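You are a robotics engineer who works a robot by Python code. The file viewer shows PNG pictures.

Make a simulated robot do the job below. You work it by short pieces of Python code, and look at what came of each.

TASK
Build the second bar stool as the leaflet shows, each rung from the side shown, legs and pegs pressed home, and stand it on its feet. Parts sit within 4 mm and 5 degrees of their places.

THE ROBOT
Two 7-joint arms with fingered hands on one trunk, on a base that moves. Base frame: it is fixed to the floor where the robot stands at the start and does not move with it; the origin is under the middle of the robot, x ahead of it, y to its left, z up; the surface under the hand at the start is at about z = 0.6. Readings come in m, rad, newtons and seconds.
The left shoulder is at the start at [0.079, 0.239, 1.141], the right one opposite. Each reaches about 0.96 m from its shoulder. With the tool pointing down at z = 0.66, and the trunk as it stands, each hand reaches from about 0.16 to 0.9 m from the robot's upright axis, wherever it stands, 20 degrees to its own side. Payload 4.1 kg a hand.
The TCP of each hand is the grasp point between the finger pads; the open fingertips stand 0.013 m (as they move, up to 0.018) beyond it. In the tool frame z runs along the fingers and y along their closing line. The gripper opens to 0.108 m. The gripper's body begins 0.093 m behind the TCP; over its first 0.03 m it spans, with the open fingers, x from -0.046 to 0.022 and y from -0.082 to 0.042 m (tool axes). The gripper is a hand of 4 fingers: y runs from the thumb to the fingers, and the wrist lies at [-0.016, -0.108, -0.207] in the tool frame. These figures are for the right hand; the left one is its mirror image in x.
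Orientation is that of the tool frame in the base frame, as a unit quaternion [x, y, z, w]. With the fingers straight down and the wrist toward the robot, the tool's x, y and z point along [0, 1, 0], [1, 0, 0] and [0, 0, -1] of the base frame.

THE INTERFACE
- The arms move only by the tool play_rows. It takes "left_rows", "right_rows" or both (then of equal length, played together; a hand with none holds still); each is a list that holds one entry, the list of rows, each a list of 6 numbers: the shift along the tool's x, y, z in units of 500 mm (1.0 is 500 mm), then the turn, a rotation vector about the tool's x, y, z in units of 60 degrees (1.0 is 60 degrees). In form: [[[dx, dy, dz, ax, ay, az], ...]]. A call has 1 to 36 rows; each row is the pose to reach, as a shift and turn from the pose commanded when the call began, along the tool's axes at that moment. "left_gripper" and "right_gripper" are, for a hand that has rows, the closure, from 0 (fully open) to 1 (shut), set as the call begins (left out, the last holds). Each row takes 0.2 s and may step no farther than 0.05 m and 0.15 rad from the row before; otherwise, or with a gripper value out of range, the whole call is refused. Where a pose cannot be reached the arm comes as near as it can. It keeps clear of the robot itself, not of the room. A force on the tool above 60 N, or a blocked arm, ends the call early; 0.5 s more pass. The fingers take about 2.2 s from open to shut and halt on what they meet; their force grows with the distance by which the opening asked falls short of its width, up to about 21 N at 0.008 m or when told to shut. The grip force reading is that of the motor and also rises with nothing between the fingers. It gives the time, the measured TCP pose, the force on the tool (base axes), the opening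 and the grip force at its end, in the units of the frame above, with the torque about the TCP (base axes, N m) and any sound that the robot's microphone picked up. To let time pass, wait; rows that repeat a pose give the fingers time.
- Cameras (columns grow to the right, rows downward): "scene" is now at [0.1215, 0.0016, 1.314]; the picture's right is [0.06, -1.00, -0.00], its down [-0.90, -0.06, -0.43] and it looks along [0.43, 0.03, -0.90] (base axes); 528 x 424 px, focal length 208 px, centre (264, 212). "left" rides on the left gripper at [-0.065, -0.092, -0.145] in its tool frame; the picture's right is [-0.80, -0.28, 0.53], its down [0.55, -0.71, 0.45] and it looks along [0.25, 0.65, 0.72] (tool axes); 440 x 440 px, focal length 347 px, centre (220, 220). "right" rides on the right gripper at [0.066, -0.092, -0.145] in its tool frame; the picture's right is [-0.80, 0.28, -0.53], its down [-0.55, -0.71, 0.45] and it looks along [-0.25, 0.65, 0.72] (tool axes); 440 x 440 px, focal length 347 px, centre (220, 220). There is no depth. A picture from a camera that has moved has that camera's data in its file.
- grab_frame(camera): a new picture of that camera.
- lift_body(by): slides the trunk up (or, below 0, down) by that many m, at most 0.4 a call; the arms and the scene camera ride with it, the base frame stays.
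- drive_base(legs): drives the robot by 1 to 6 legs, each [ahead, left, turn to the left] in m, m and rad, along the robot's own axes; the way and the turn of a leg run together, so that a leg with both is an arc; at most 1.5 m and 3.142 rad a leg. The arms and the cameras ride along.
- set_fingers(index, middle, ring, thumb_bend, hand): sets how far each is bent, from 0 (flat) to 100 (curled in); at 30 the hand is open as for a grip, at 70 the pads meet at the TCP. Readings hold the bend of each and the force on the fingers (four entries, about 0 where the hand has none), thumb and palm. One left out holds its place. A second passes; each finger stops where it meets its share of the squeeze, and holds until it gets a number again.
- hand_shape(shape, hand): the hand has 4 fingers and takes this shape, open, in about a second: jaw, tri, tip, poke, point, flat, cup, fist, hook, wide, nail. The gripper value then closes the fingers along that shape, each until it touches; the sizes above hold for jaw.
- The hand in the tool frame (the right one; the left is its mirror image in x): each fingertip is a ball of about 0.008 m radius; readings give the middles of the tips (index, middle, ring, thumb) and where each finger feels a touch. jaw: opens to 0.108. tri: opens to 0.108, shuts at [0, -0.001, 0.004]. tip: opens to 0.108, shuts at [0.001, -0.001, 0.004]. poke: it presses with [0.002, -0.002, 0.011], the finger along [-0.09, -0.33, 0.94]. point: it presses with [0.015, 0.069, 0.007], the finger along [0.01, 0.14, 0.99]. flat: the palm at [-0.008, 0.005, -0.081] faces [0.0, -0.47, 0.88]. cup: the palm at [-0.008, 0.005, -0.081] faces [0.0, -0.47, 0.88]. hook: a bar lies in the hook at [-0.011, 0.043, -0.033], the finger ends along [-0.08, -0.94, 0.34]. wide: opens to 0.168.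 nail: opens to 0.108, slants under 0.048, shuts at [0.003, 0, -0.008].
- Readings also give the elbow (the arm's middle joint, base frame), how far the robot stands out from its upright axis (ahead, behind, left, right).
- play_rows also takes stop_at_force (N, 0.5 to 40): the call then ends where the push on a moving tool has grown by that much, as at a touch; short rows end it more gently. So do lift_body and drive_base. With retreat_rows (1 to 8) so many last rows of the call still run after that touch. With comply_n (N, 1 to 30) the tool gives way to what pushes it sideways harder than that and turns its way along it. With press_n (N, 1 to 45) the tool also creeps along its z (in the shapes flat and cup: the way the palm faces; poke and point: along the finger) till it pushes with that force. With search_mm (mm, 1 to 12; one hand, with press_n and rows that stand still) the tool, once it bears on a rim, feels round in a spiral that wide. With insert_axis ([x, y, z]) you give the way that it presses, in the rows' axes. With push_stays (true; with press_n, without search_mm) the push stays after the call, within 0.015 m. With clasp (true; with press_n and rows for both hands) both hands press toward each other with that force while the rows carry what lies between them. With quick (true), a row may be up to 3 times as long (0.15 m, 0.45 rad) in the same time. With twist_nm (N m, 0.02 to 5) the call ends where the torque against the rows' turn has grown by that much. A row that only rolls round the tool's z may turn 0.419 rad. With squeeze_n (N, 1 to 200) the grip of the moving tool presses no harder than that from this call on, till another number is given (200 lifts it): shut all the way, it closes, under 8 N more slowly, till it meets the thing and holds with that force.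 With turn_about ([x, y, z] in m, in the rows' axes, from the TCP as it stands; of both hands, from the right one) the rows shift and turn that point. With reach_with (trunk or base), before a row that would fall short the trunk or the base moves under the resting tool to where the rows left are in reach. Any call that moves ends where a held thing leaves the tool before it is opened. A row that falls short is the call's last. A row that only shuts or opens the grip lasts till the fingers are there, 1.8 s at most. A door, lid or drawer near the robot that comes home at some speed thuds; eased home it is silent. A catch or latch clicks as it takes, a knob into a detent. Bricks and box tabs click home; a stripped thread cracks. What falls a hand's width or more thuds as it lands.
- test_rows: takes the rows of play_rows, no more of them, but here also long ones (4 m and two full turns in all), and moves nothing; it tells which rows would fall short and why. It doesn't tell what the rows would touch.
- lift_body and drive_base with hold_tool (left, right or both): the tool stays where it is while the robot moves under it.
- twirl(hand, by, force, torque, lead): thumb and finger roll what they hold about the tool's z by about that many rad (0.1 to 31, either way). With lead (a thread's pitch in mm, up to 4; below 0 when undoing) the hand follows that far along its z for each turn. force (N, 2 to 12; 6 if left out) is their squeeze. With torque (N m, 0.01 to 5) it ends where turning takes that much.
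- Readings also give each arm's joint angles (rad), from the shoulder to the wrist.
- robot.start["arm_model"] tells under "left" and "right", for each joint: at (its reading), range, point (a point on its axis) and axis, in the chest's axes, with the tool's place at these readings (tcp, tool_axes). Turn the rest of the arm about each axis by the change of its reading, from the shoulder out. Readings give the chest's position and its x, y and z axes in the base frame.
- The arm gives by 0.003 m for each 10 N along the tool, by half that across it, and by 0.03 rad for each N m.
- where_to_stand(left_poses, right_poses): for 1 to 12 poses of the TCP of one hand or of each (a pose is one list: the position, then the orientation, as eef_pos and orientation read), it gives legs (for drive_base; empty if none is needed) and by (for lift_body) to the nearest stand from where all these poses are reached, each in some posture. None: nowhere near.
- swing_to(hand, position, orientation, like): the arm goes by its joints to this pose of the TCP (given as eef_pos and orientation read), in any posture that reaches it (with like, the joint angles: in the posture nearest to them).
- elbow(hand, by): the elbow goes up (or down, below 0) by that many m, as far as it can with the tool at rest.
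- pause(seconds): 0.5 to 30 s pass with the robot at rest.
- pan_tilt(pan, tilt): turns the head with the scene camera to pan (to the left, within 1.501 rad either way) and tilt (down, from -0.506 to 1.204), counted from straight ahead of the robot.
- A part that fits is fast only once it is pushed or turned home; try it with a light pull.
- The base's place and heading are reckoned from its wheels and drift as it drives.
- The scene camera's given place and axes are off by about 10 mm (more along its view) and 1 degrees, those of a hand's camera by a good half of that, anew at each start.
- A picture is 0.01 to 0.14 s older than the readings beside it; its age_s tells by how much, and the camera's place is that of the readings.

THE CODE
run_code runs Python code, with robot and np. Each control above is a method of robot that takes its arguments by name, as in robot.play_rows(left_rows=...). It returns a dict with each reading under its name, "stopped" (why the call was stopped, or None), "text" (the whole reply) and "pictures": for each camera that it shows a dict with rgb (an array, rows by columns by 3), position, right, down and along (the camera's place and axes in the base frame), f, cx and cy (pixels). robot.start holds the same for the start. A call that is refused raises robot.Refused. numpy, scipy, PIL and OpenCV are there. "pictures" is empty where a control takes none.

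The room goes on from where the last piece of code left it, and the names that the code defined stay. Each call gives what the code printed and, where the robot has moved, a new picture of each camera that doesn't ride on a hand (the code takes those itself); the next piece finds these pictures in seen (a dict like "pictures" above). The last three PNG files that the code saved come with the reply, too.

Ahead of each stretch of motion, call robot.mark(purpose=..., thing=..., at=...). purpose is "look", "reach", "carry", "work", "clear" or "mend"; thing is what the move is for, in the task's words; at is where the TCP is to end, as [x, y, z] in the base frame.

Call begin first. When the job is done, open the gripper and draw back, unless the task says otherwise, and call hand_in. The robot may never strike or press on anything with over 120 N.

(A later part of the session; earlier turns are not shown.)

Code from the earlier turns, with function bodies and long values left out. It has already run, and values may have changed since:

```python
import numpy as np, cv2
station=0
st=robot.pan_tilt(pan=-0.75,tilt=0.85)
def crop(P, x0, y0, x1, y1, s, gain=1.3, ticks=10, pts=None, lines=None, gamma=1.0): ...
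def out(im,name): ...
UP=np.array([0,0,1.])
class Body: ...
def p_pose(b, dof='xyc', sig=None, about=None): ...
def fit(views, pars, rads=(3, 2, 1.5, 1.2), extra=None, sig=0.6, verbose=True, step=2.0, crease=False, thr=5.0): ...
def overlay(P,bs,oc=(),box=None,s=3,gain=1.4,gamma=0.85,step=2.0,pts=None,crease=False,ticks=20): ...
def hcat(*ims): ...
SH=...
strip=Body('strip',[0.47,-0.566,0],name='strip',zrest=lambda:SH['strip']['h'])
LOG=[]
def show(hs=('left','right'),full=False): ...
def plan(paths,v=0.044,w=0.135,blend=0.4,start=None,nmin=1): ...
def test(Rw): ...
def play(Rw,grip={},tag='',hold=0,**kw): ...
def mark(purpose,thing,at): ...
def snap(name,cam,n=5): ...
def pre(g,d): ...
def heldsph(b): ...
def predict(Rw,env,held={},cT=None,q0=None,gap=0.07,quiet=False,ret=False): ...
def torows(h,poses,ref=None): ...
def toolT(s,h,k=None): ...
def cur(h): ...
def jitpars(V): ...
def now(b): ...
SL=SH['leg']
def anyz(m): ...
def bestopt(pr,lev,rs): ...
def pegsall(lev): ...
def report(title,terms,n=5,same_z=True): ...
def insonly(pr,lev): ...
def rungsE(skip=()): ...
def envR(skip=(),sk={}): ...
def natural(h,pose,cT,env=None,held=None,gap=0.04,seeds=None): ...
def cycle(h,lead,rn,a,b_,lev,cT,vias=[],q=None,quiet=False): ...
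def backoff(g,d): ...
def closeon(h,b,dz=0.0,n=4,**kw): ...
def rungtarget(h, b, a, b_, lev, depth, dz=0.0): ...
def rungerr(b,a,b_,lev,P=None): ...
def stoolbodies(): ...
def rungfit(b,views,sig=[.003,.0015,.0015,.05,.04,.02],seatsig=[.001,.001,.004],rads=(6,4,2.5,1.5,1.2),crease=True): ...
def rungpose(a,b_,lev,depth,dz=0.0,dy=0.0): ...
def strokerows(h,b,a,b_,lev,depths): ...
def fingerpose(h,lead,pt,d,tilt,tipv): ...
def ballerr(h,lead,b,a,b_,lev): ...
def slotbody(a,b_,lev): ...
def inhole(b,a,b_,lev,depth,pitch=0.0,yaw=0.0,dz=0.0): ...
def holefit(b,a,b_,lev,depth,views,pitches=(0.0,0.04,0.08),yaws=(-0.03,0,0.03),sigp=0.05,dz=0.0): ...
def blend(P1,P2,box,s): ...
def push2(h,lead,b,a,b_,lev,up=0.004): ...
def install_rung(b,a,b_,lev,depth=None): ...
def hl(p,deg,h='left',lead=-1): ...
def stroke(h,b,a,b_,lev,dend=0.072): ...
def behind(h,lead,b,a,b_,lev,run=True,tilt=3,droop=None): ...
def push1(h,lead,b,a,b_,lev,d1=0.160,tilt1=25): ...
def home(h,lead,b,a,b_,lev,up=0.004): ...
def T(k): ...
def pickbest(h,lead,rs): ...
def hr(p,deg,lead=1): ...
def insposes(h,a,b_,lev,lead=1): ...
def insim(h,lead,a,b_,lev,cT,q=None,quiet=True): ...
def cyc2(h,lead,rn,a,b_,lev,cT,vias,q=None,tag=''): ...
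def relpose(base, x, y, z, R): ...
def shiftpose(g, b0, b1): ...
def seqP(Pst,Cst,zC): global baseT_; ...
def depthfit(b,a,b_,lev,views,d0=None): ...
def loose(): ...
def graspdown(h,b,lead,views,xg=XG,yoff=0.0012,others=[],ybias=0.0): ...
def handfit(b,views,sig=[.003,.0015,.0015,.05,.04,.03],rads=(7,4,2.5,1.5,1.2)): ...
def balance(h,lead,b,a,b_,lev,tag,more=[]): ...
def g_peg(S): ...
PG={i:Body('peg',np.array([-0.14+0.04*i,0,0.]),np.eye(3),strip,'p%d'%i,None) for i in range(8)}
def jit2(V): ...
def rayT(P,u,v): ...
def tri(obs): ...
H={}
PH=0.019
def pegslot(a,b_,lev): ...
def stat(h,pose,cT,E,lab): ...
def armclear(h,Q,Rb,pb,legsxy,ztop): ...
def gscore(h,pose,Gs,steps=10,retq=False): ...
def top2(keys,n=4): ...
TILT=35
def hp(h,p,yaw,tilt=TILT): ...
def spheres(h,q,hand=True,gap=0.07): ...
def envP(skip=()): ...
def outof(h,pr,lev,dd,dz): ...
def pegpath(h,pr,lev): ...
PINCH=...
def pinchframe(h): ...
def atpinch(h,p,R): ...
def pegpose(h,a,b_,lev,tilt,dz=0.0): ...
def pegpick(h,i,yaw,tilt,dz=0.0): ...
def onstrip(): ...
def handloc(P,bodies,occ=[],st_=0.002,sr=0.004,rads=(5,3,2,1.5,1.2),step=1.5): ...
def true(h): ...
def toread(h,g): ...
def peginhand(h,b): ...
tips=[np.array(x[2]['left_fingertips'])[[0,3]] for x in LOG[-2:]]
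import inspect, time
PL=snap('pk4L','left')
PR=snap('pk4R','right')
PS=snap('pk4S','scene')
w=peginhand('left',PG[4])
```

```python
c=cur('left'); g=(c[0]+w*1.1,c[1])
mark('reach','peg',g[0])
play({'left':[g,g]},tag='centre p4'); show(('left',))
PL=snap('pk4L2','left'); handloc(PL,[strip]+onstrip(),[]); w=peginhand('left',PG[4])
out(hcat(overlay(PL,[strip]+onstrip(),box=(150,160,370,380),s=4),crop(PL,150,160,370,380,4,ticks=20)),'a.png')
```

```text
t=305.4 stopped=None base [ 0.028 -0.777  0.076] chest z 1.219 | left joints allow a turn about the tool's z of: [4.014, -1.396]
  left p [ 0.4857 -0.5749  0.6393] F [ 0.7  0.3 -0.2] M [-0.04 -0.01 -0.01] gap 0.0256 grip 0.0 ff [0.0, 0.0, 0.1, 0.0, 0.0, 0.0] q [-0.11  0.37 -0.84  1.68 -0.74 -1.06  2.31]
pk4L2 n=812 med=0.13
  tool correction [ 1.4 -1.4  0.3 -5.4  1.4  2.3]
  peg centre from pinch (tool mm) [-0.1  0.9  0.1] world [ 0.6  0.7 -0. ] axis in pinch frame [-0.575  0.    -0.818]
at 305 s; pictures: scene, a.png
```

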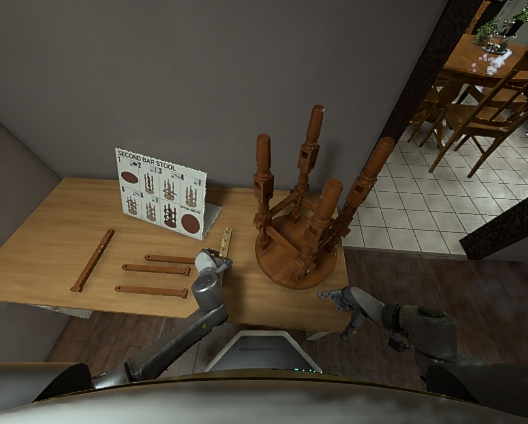

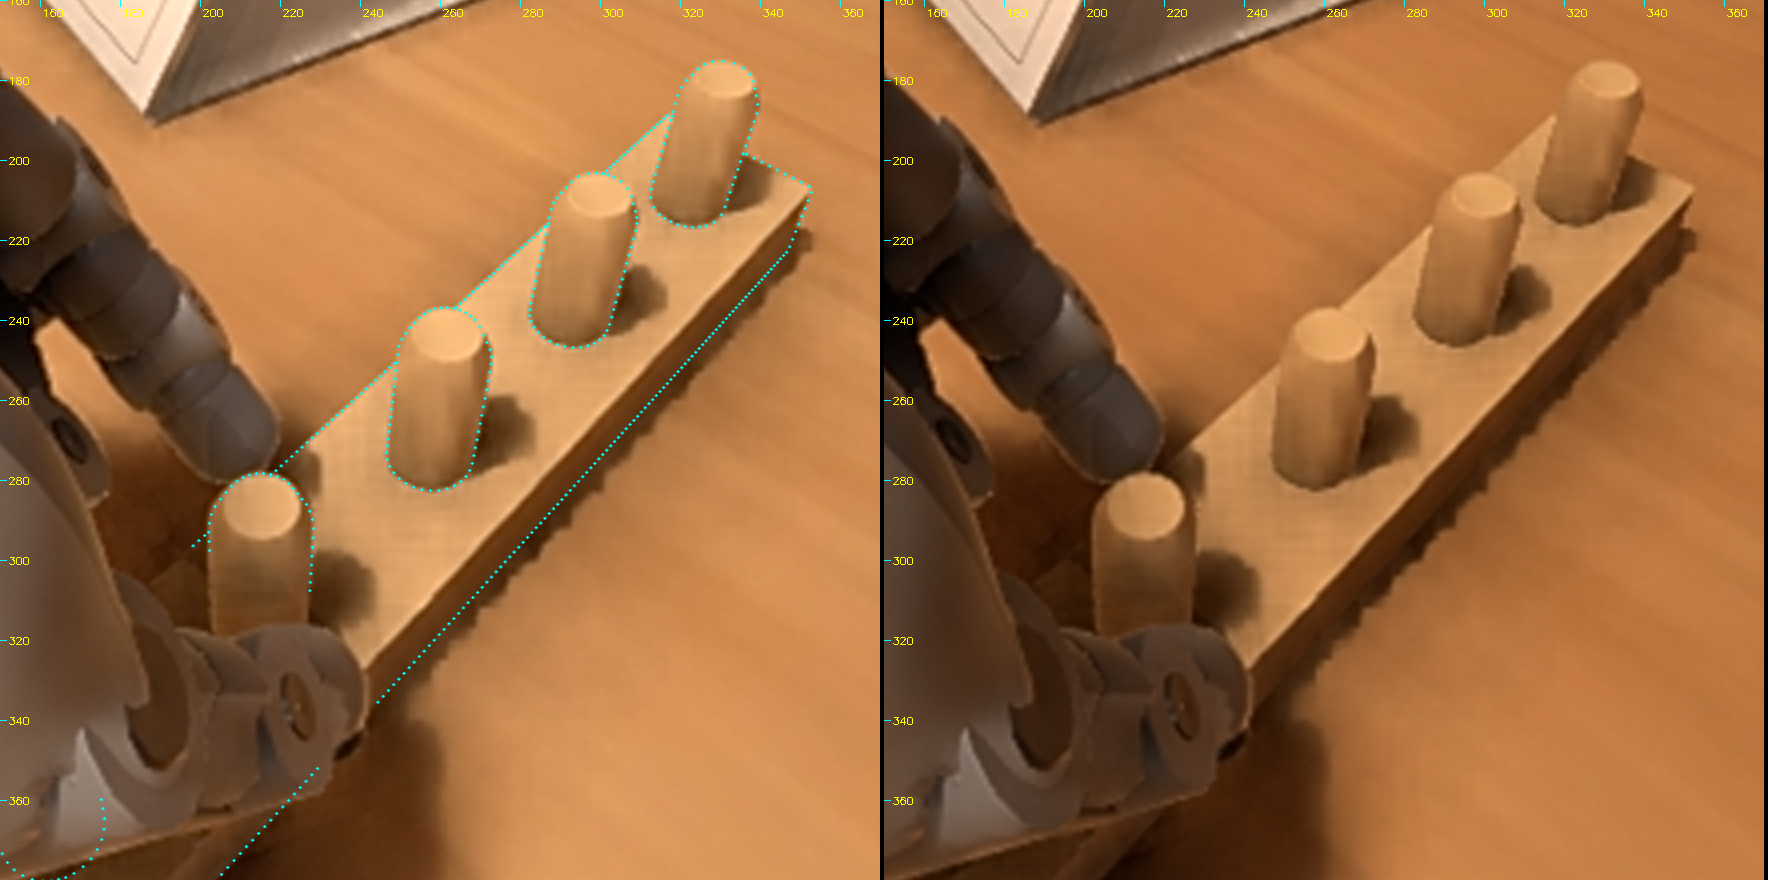

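```python
closeon('left',PG[4],0.0,n=2,squeeze_n=12)
PL=snap('pk4L3','left'); PR=snap('pk4R3','right')
handloc(PL,[strip]+[b for b in onstrip() if b is not PG[4]],[]); w=peginhand('left',PG[4])
out(hcat(overlay(PL,[strip]+onstrip(),box=(150,220,300,370),s=6),crop(PR,70,60,170,160,9,ticks=20,gain=1.8)),'a.png'); print(st['text'][-600:])
```

```text
t=307.1 stopped=None base [ 0.028 -0.777  0.076] chest z 1.219 | left_mean force: [-0.16, -0.01, 0.24] | left_touch: [[-0.0007, 0.0076, 0.0031], None, None, [-0.0012, -0.0056, 0.0037]] | right_mean force: [0.03, 0.04, 0.26] | left joints allow a turn about the tool's z of: [4.014, -1.396]
  left p [ 0.4855 -0.5751  0.6391] F [ 0.3 -1.2  0.4] M [-0.    0.04  0.  ] gap 0.0118 grip 12.1 ff [10.4, 0.0, 0.1, 0.0, 11.1, 0.0] q [-0.11  0.37 -0.84  1.68 -0.74 -1.06  2.31]
     tips [[-0.0024, 0.012, 0.0039], [0.0086, -0.0041, -0.0583], [0.0269, -0.0068, -0.0664], [0.0006, -0.0123, 0.0037]] bend [67.0, 97.0, 99.0, 67.0]
pk4L3 n=815 med=0.13
  tool correction [ 1.3 -1.3  0.2 -4.1  1.3  1.9]
  peg centre from pinch (tool mm) [-0.2  1.1  0. ] world [0.7 0.8 0.1] axis in pinch frame [-0.575 -0.001 -0.818]
]
right_fingertips: [[0.0002, 0.059, 0.0046], [-0.0099, -0.004, -0.0507], [-0.0275, -0.0078, -0.0604], [-0.0079, -0.0614, 0.0018]]
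right_joint angles: [-0.223, 1.234, -1.054, 2.194, -0.361, -0.171, 1.634]
right_elbow: [0.6642, -1.1903, 1.0703]
left joints allow a turn about the tool's z of: [4.014, -1.396]
trunk travel left (down, up): [-0.726, 0.214]
robot x, y, heading: [0.3534, -0.6911, 0.514]
stands out: [0.499, 0.289, 0.437, 0.671]
chest position: [0.3503, -0.6911, 1.2194]
chest axes: [[0.8683, 0.496, -0.0011], [-0.496, 0.8683, 0.0011], [0.0015, -0.0004, 1.0]]
head pan, tilt: [0.0, 0.949]
at 307 s; pictures: scene, a.png
```

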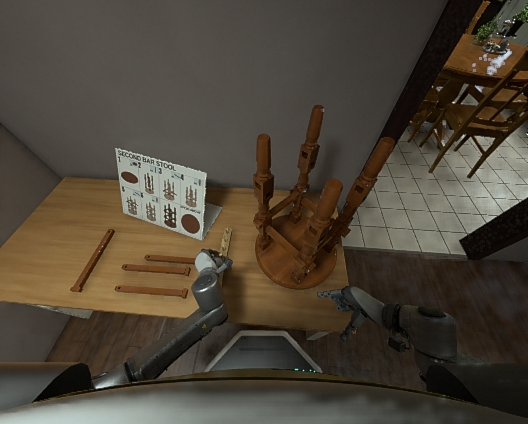

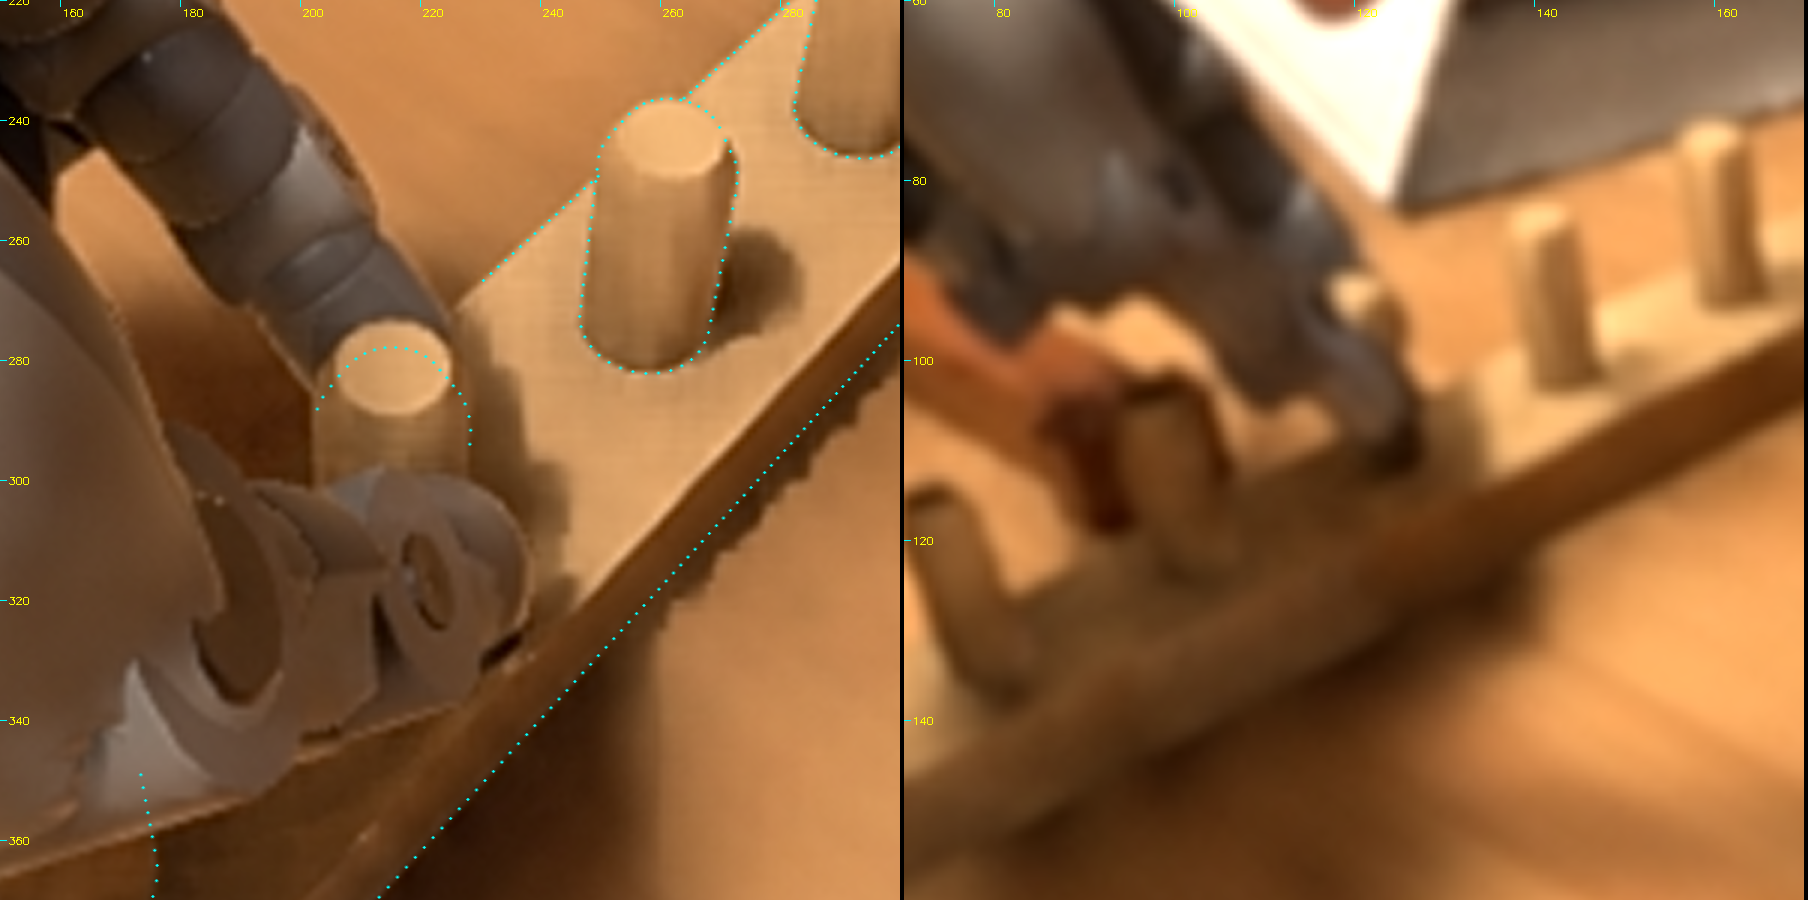

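```python
b=PG[4]
p,R=b.pose(); tp,tR=true('left'); b.t=tR.T@(p-tp); b.R=tR.T@R; b.parent='left'; b.zrest=None
H['left']=heldsph(b)
c=cur('left'); rw=[pre(c,0.005),pre(c,0.012),pre(c,0.022),pre(c,0.04),pre(c,0.055)]
predict({'left':rw},envP((4,)),{},gap=0.012)
mark('carry','peg',rw[-1][0])
play({'left':rw},tag='lift p4'); show(('left',),full=True)
PL=snap('pk4L4','left'); PR=snap('pk4R4','right'); PS=snap('pk4S4','scene')
out(hcat(overlay(PL,[b],box=(150,220,300,370),s=6),crop(PR,60,20,160,120,9,ticks=20,gain=1.8)),'a.png')
out(hcat(overlay(PR,[b],box=(60,20,160,120),s=9),crop(PS,180,220,260,300,11,ticks=20,gain=1.4)),'b.png')
```

```text
left rows 5 err 0.000/0.00 margin 0.65 qend [-0.11  0.39 -0.83  1.86 -0.67 -1.19  2.18] r2:fing@0=0.027 strip:fing@0=0.016 p1:l7@0=0.055 p2:fing@0=0.034 p3:fing@0=0.010 p5:fing@0=0.018 p6:fing@0=0.056
t=308.6 stopped=None base [ 0.028 -0.777  0.076] chest z 1.220 | left_touch: [[-0.0018, 0.0088, 0.0035], None, None, [-0.0012, -0.0061, 0.0036]] | left joints allow a turn about the tool's z of: [4.014, -1.222]
  left p [ 0.4864 -0.5742  0.6945] F [-0.1 -0.9 -0.2] M [ 0.01 -0.    0.  ] gap 0.0105 grip 12.1 ff [10.1, 0.0, 0.1, 0.0, 10.2, 0.1] q [-0.12  0.39 -0.83  1.87 -0.67 -1.19  2.18]
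     tips [[-0.0023, 0.0135, 0.0037], [0.0091, -0.003, -0.062], [0.0263, -0.0047, -0.0705], [-0.0005, -0.0122, 0.0027]] bend [66.0, 100.0, 100.0, 67.0]
at 309 s; pictures: scene, a.png, b.png
```

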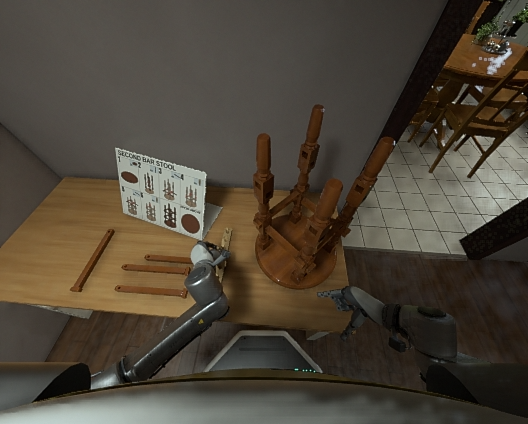

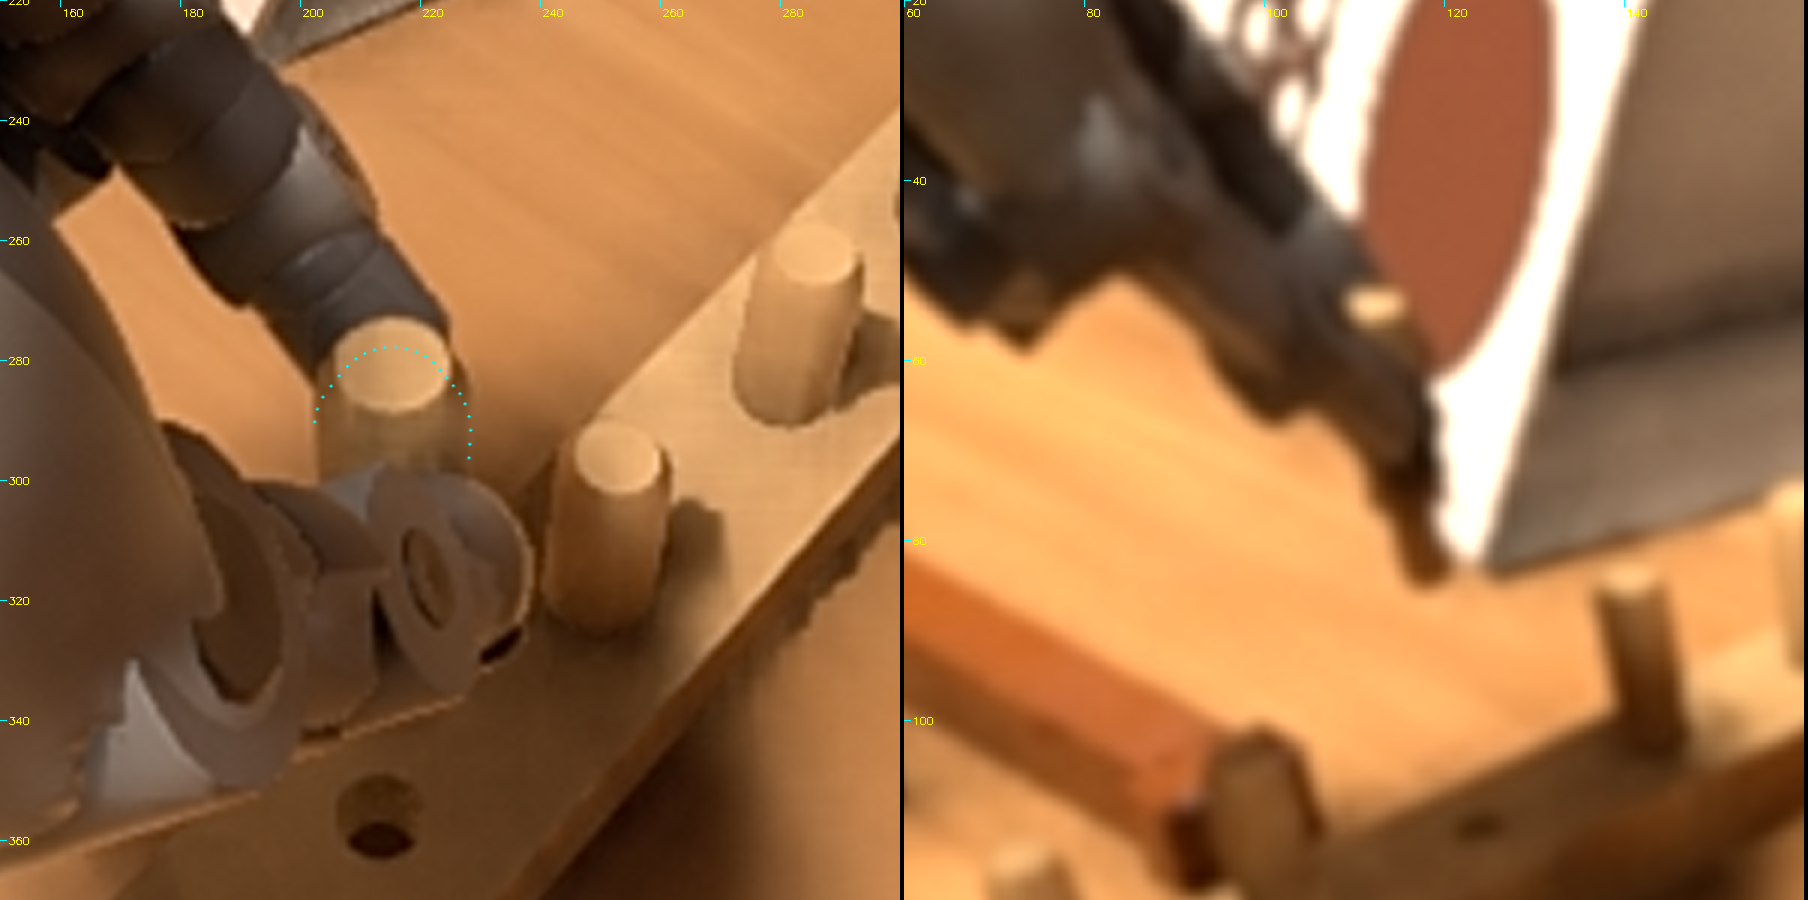

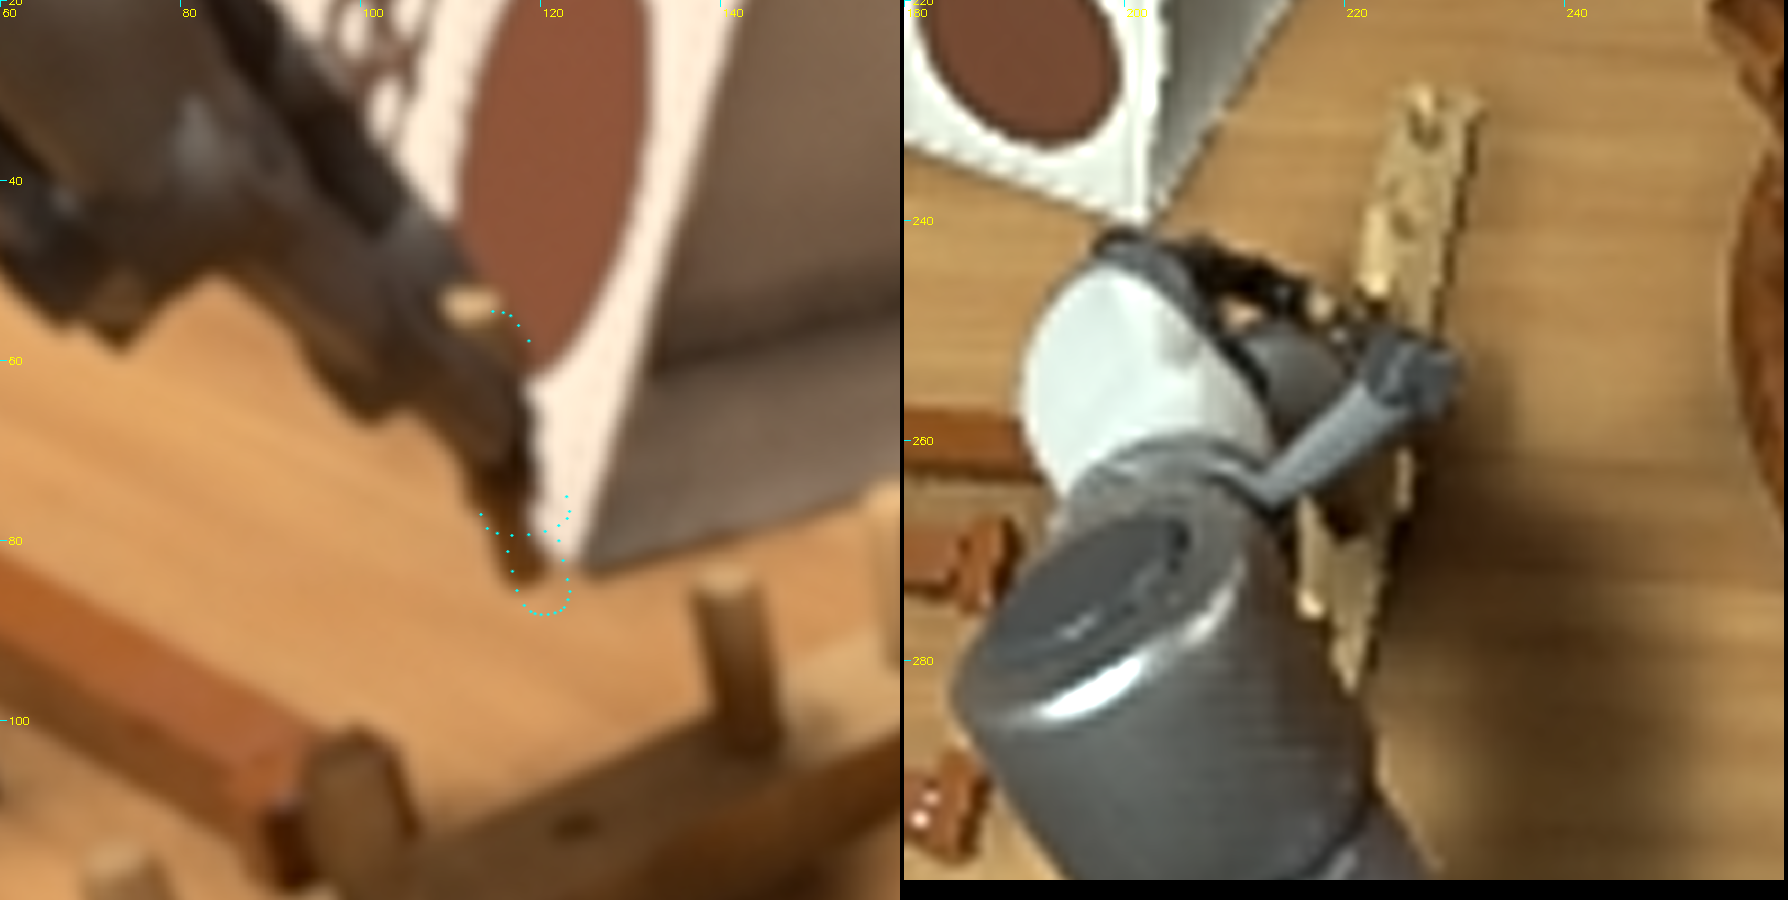

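```python
handloc(PR,[strip]+onstrip()+loose(),[],st_=0.003,sr=0.008)
handloc(PL,[strip]+onstrip(),[])
def pegfit(b,views,extra=[],sig=[.001,.001,.0015,.05,.05],rads=(5,3,2,1.5)):
    V=[(P,[b]+extra,[]) for P in views]
    fit(V,[p_pose(b,'xyzab',sig=sig,about=[0,0,PH])]+jitpars(V),rads=rads,crease=True,step=1.0,thr=3.0)
    p,R=now(b); print('  peg axis (world)',R[:,2].round(3)); peginhand(b.parent,b)
sv=(b.t.copy(),b.R.copy())
pegfit(b,[PL,PR],[strip]+onstrip())
out(hcat(overlay(PL,[b],box=(170,250,260,340),s=10,crease=True,step=1.5),overlay(PR,[b]+onstrip(),box=(90,35,160,125),s=10)),'a.png')
```

```text
pk4R4 n=891 med=0.26
  tool correction [-2.4 -1.6 -0.9  0.2 -0.2  5.6]
pk4L4 n=729 med=0.12
  tool correction [ 0.4 -1.8  0.6 -2.5  0.4 -0.5]
pk4L4 n=942 med=0.13 | pk4R4 n=896 med=0.30
   p4:xyzab [ -1.5   1.9  -1.4 -37.9   5.8] +- [ 0.2  0.4  0.5 26.   8.3]
  peg axis (world) [-0.007 -0.028  1.   ]
  peg centre from pinch (tool mm) [-1.7  3.1 -1.4] world [2.1 2.3 2.2] axis in pinch frame [-0.58  -0.032 -0.814]
at 309 s; pictures: a.png
```

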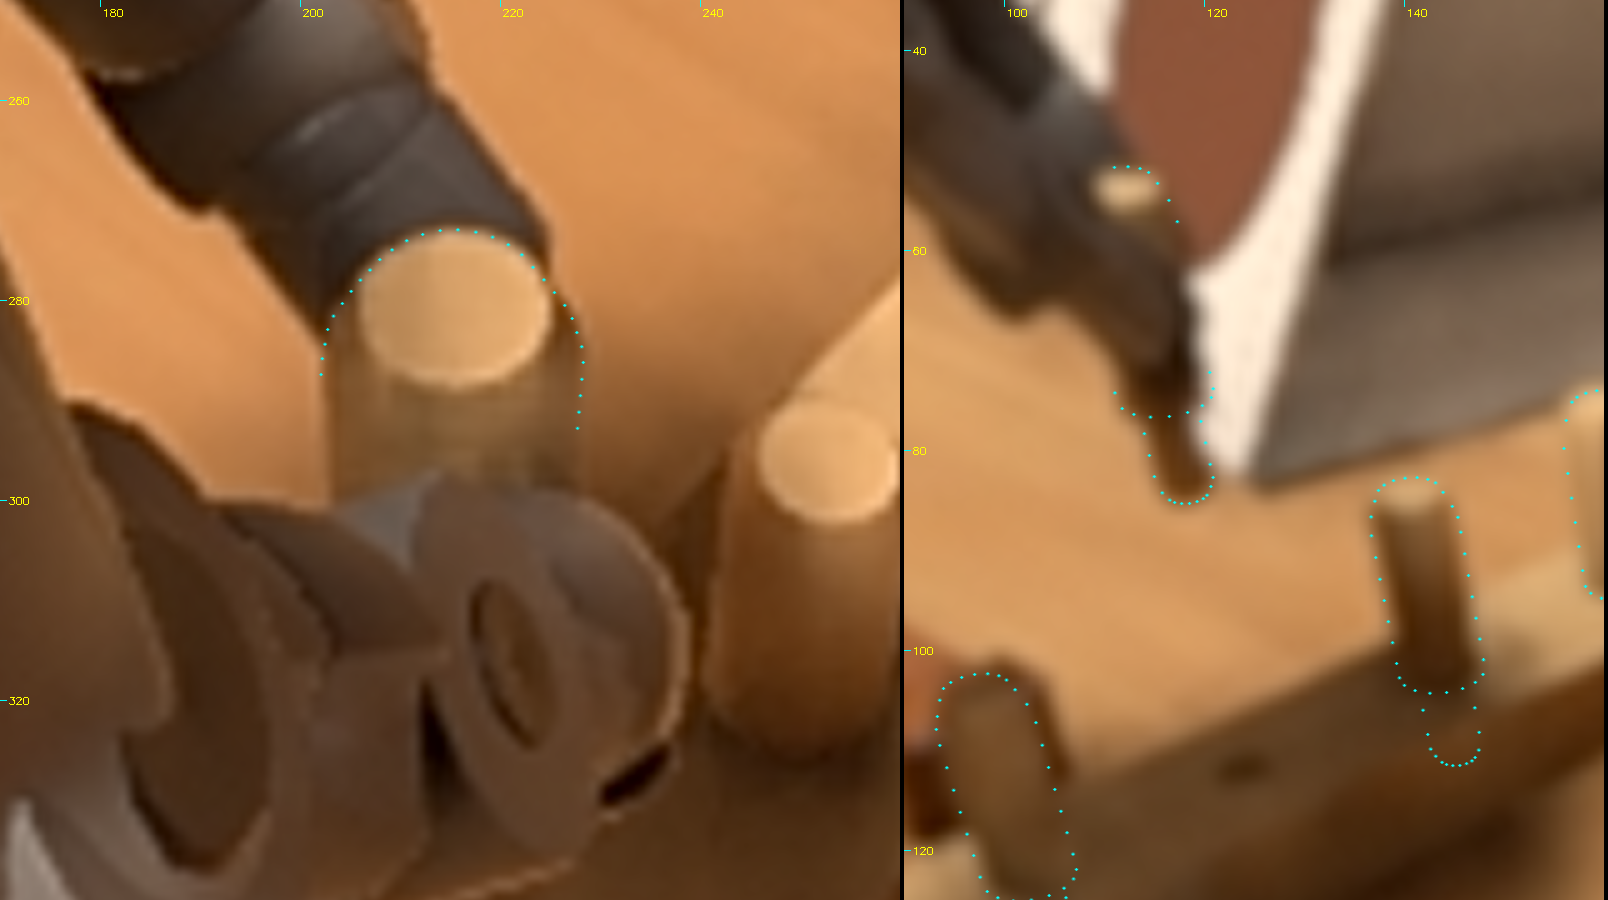

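```python
H['left']=heldsph(b)
def pegto(h,b,pr,lev,dz,dd=0.0,R=None):
    # tool pose (true terms) that puts the held pin's tip over the hole; dz = head base over its seat
    p,d=pegslot(pr[0],pr[1],lev); R=pegpose(h,pr[0],pr[1],lev,TILT)[1] if R is None else R
    tip=b.t-b.R[:,2]*0.012
    return p+UP*(dz-0.012)+d*dd-R@tip,R
pa=pegpath('left','FL',0); pa[-2:]=[pegto('left',b,'FL',0,0.034,0.022),pegto('left',b,'FL',0,0.024,0.003)]
for g in pa: print(g[0].round(4))
Rw=plan({'left':pa}); qe,W=predict(Rw,envP((4,)),H,gap=0.012,ret=True); test(Rw); print(W['left']['Q'].round(2))
print(pegslot('F','L',0))
```

```text
[ 0.52   -0.62    0.8149]
[ 0.5856 -0.6968  0.8467]
[ 0.5726 -0.7108  0.8367]
  left rows 15 err 0.000/0.00 margin 0.37 qend [ 1.37  0.84 -1.87  1.86  1.73 -0.07  0.43] BL:fing@14=0.003 FL0:held@14=0.009 LB0:fing@14=0.011 p3:held@0=0.044 p5:held@0=0.035
  test: every row is in reach
[[-0.1   0.42 -0.83  1.89 -0.63 -1.17  2.14]
 [-0.07  0.47 -0.85  1.94 -0.56 -1.13  2.07]
 [-0.03  0.55 -0.86  2.   -0.45 -1.08  1.99]
 [ 0.01  0.62 -0.88  2.05 -0.34 -1.03  1.91]
 [ 0.07  0.7  -0.91  2.09 -0.22 -0.97  1.83]
 [ 0.15  0.78 -0.93  2.12 -0.09 -0.9   1.76]
 [ 0.23  0.85 -0.97  2.14  0.05 -0.83  1.69]
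 [ 0.33  0.91 -1.02  2.14  0.19 -0.75  1.6 ]
 [ 0.45  0.96 -1.09  2.12  0.33 -0.66  1.5 ]
 [ 0.59  0.98 -1.19  2.09  0.49 -0.56  1.39]
 [ 0.75  0.99 -1.31  2.03  0.68 -0.45  1.25]
 [ 0.94  0.97 -1.47  1.97  0.91 -0.33  1.07]
 [ 1.23  0.92 -1.75  1.9   1.29 -0.14  0.8 ]
 [ 1.29  0.87 -1.73  1.84  1.81 -0.19  0.31]
 [ 1.37  0.84 -1.87  1.86  1.73 -0.07  0.43]]
(array([ 0.571 , -0.7166,  0.7935]), array([0.6801, 0.7332, 0.    ]))
at 309 s; pictures: scene
```

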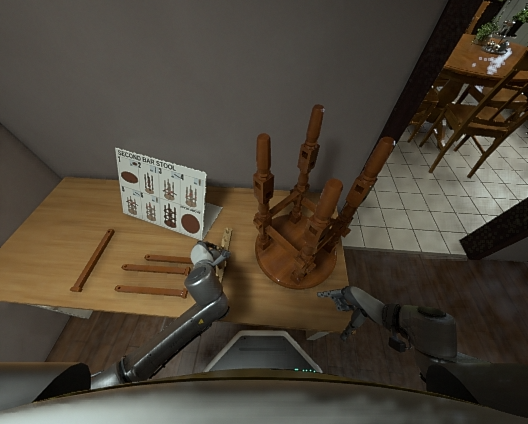

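```python
pa[-1]=pegto('left',b,'FL',0,0.026,0.006)
Rw=plan({'left':pa}); mark('carry','peg',pa[-1][0]); play(Rw,tag='carry p4'); show(('left',),full=True)
PL=snap('in4L','left'); PS=snap('in4S','scene'); PR=snap('in4R','right')
out(hcat(overlay(PL,stoolbodies()+[b],s=2,crease=True),crop(PL,130,200,330,400,4.4,ticks=20,gain=1.6)),'a.png')
out(hcat(crop(PS,200,150,320,270,7,ticks=20,gain=1.4),crop(PR,150,0,300,150,5.6,ticks=20,gain=1.8)),'b.png')
```

```text
t=312.2 stopped=None base [ 0.028 -0.777  0.076] chest z 1.218 | left_touch: [[-0.0008, 0.0079, 0.0033], None, None, [-0.0015, -0.0061, 0.0043]] | left joints allow a turn about the tool's z of: [0.0, 0.0]
  left p [ 0.5746 -0.7084  0.8363] F [ 0.1 -0.6  0.6] M [-0.    0.01  0.01] gap 0.0104 grip 11.9 ff [10.1, 0.0, 0.0, 0.0, 10.1, 0.1] q [ 1.4   0.84 -1.97  1.88  1.37  0.02  0.78]
     tips [[-0.0023, 0.0135, 0.0037], [0.0091, -0.003, -0.062], [0.0263, -0.0047, -0.0705], [-0.001, -0.0124, 0.0033]] bend [66.0, 100.0, 100.0, 67.0]
at 312 s; pictures: scene, a.png, b.png
```

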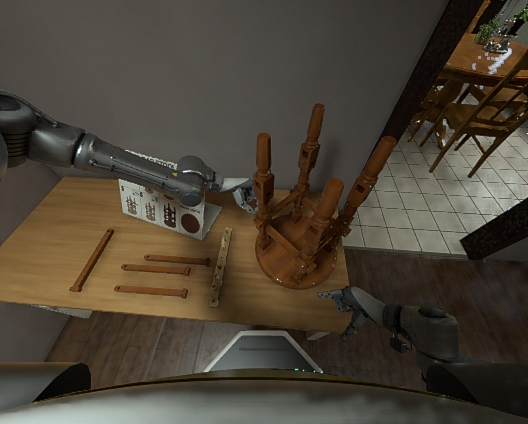

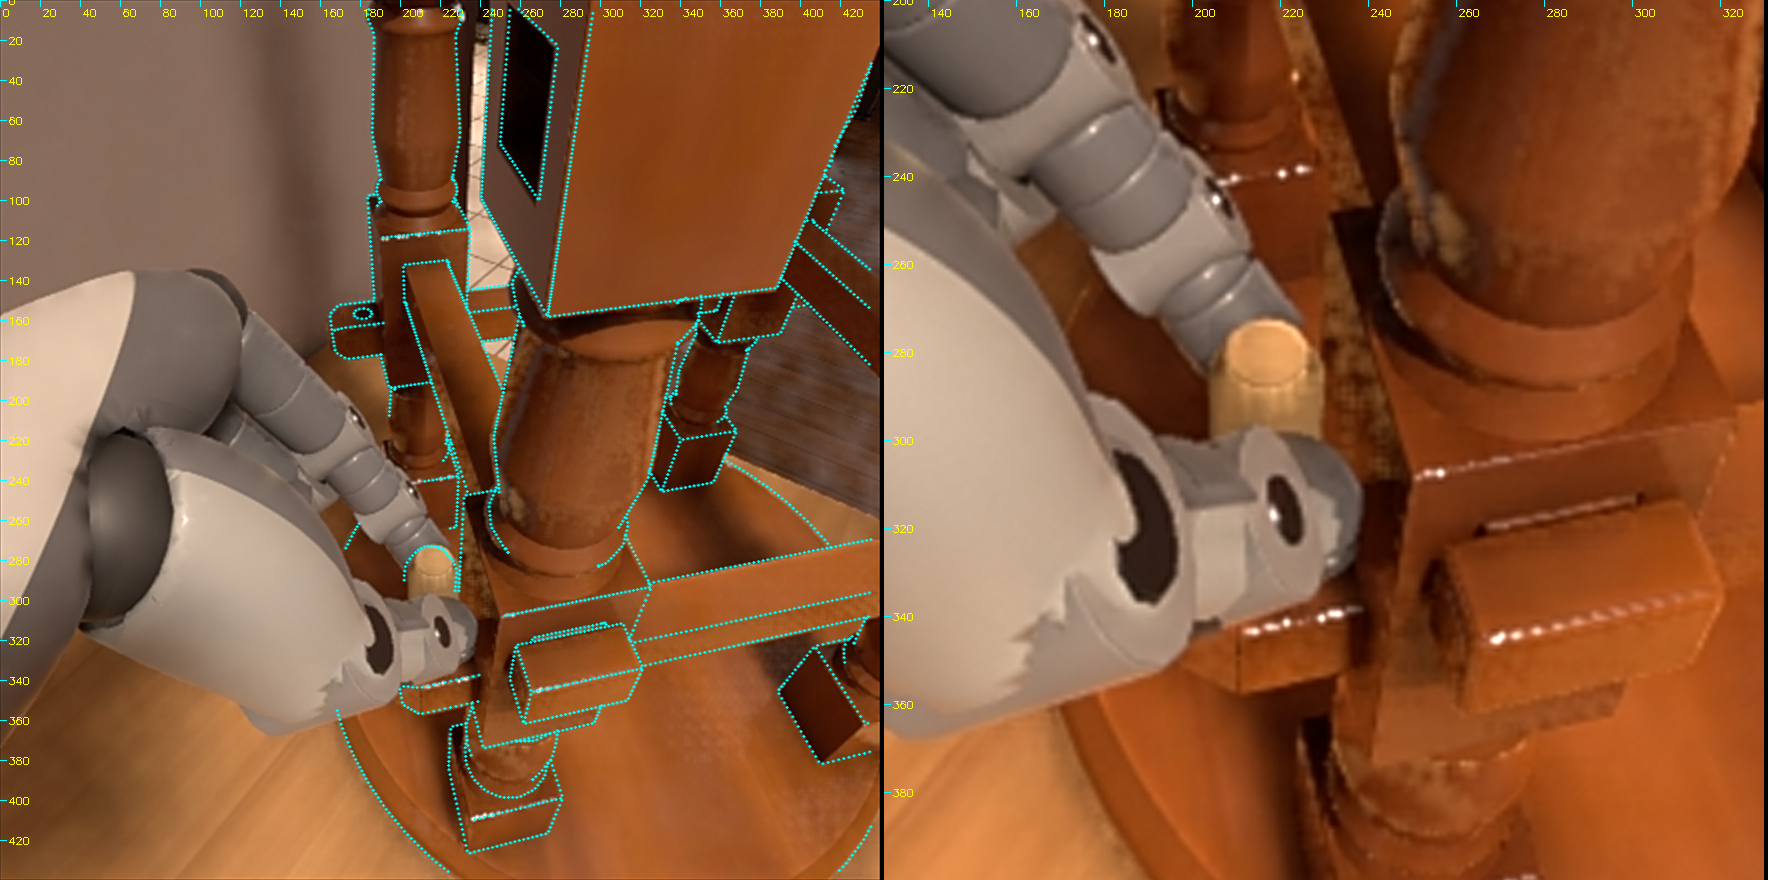

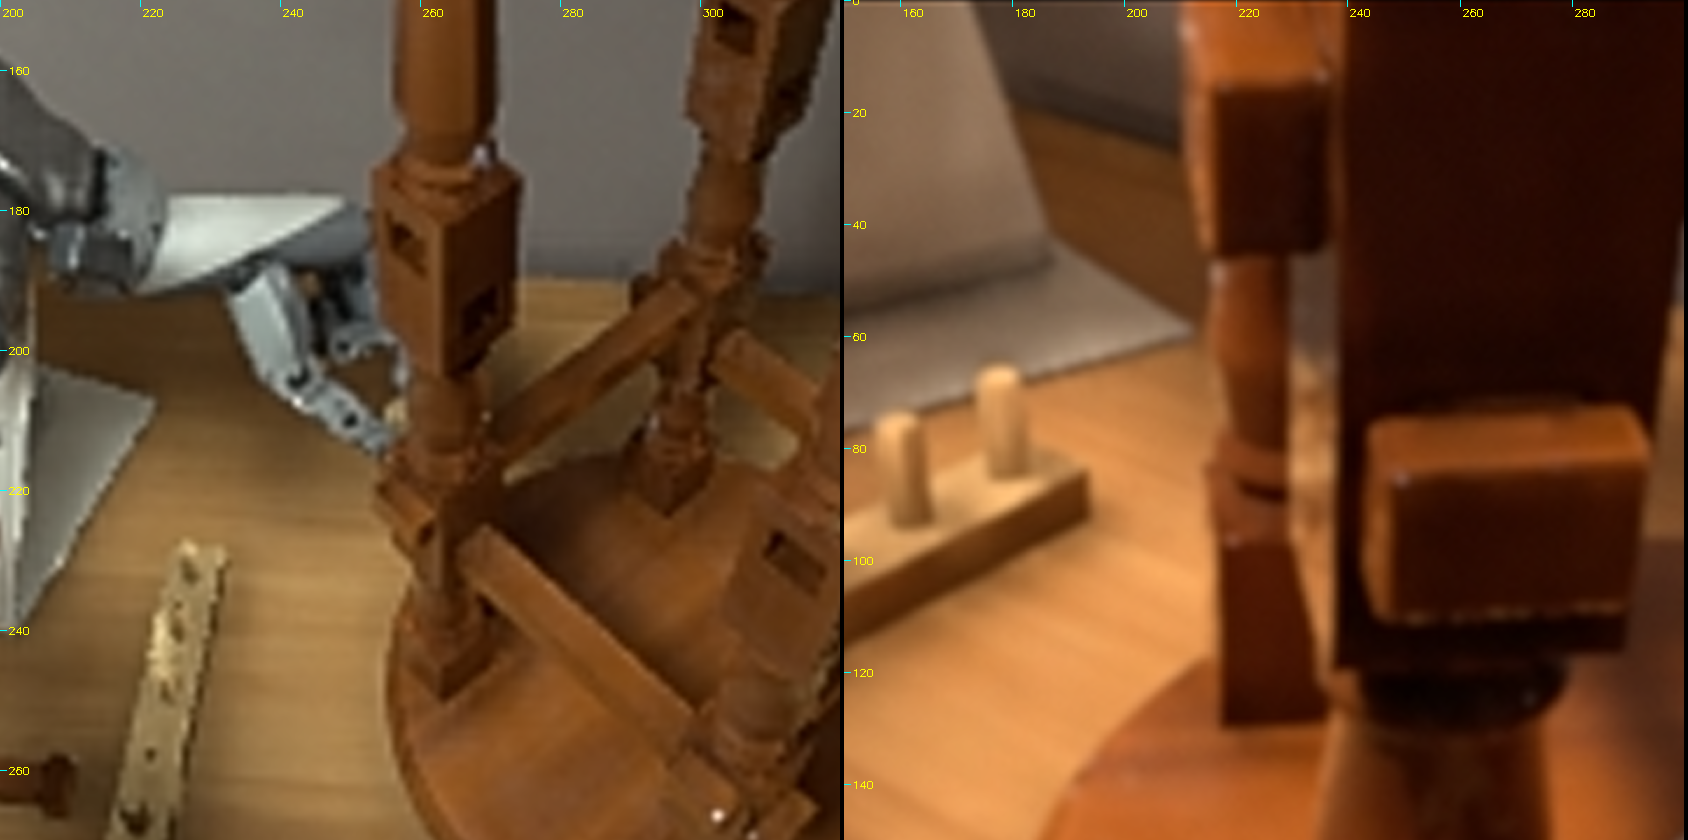

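```python
def touchc(h):
    T=st.get(h+'_touch')
    if T is None or T[0] is None or T[3] is None: return None
    return (np.array(T[0])+np.array(T[3]))/2
def pegerr(h,b,pr,lev):
    p,R=now(b); s,d=pegslot(pr[0],pr[1],lev); y=np.cross(UP,d); tip=p-R[:,2]*0.012; r=tip-s
    print('  pin tip from hole: out %.1f left %.1f | head base up %.1f mm | lean out %.0f left %.0f mrad'%(r@d*1000,r@y*1000,(p-s)[2]*1000,R[:,2]@d*1000,R[:,2]@y*1000))
    return r@d,r@y,(p-s)[2]
def topfit(b,P,sig=[.0007,.0007,.0007,.04,.04]):
    fit([(P,[b],[])],[p_pose(b,'xyzab',sig=sig,about=[0,0,PH])],rads=(4,2.5,1.5),crease=True,step=0.7,thr=3.0)
handloc(PL,stoolbodies(),[b]); 
print(touchc('left')); sv=(b.t.copy(),b.R.copy())
pegerr('left',b,'FL',0); topfit(b,PL); peginhand('left',b); pegerr('left',b,'FL',0)
out(overlay(PL,stoolbodies()+[b],box=(160,220,330,390),s=6,crease=True,step=1.5,gain=1.6),'a.png')
```

```text
in4L n=2594 med=0.40
  tool correction [-0.7  0.2  0.4 -0.7 -1.7 -2.4]
[-0.0011  0.0009  0.0038]
  pin tip from hole: out 5.3 left -0.2 | head base up 23.7 mm | lean out -9 left 31 mrad
in4L n=83 med=0.12
   p4:xyzab [ -1.   -0.2   0.4   9.9 -10.5] +- [ 0.2  0.4  0.5 30.3 14.1]
  peg centre from pinch (tool mm) [-2.6  2.8 -1. ] world [ 1.1 -3.   2.4] axis in pinch frame [-0.572 -0.024 -0.82 ]
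  pin tip from hole: out 4.0 left 0.2 | head base up 23.9 mm | lean out 2 left 24 mrad
at 312 s; pictures: a.png
```

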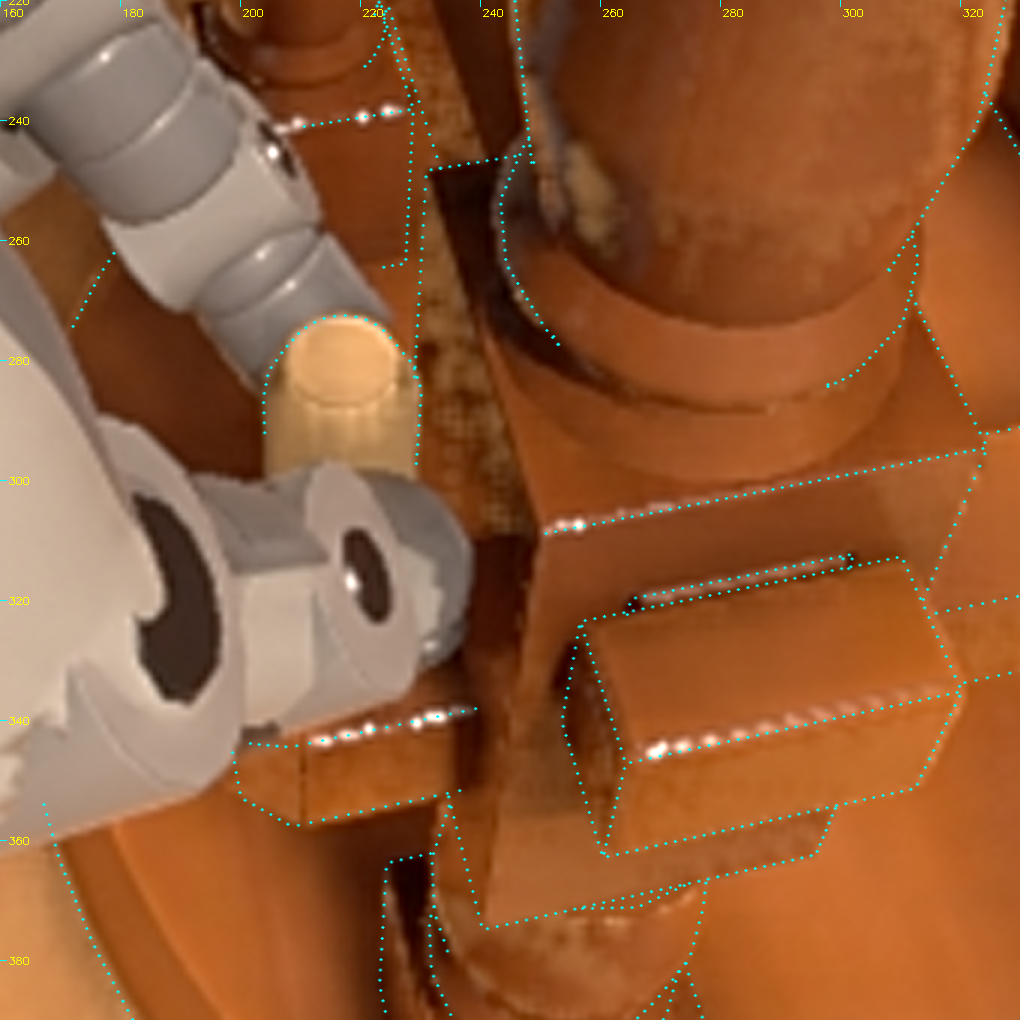

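```python
def pegrows(h,b,pr,lev,dzs,bias=(0,0)):
    o,l,up=pegerr(h,b,pr,lev); s,d=pegslot(pr[0],pr[1],lev); y=np.cross(UP,d); c=cur(h)
    return [(c[0]-d*(o-bias[0])-y*(l-bias[1])+UP*(z-up),c[1]) for z in dzs]
rw=pegrows('left',b,'FL',0,[0.021,0.018,0.015,0.011,0.006,0.001],bias=(-0.0002,0))
predict({'left':rw},envP((4,)),{},gap=0.012); test({'left':rw})
mark('carry','peg',rw[-1][0]); play({'left':rw},tag='in p4',stop_at_force=4); show(('left',),full=True)
PL=snap('in4L2','left'); handloc(PL,stoolbodies(),[b]); pegerr('left',b,'FL',0)
out(overlay(PL,stoolbodies()+[b],box=(160,200,330,370),s=6,crease=True,step=1.5,gain=1.6),'a.png')
```

```text
pin tip from hole: out 4.0 left 0.2 | head base up 23.9 mm | lean out 2 left 24 mrad
  left rows 6 err 0.000/0.00 margin 0.64 qend [ 1.32  0.82 -1.93  1.84  1.35 -0.    0.75] BL:fing@2=0.002 FL0:fing@5=0.009 LB0:fing@2=0.010
  test: every row is in reach
t=313.9 stopped=stopped in row 6 (left hand): the force on the tool changed by as much as was asked; the commanded pose now lies on the row's line, as far along as the tool got base [ 0.028 -0.777  0.076] chest z 1.217 | left_touch: [[-0.0006, 0.0081, 0.0033], None, None, [-0.0016, -0.0062, 0.0058]] | left joints allow a turn about the tool's z of: [0.0, 0.0] | stopped in row 6 (left hand): the force on the tool changed by as much as was asked; the commanded pose now lies on the row's line, as far along as the tool got
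  left p [ 0.572  -0.7126  0.8257] F [2.4 0.6 0. ] M [-0.   -0.03 -0.01] gap 0.0102 grip 12.3 ff [11.2, 0.1, 0.1, 0.0, 13.4, 0.0] q [ 1.33  0.85 -1.9   1.87  1.34 -0.03  0.77]
     tips [[-0.001, 0.0127, 0.0042], [0.0091, -0.003, -0.062], [0.0263, -0.0047, -0.0705], [-0.001, -0.0124, 0.0033]] bend [66.0, 100.0, 100.0, 67.0]
in4L2 n=2600 med=0.41
  tool correction [-0.6 -0.6 -1.6 -0.8 -1.3 -1.9]
  pin tip from hole: out 0.2 left 0.3 | head base up 14.9 mm | lean out 2 left 24 mrad
at 314 s; pictures: scene, a.png
```

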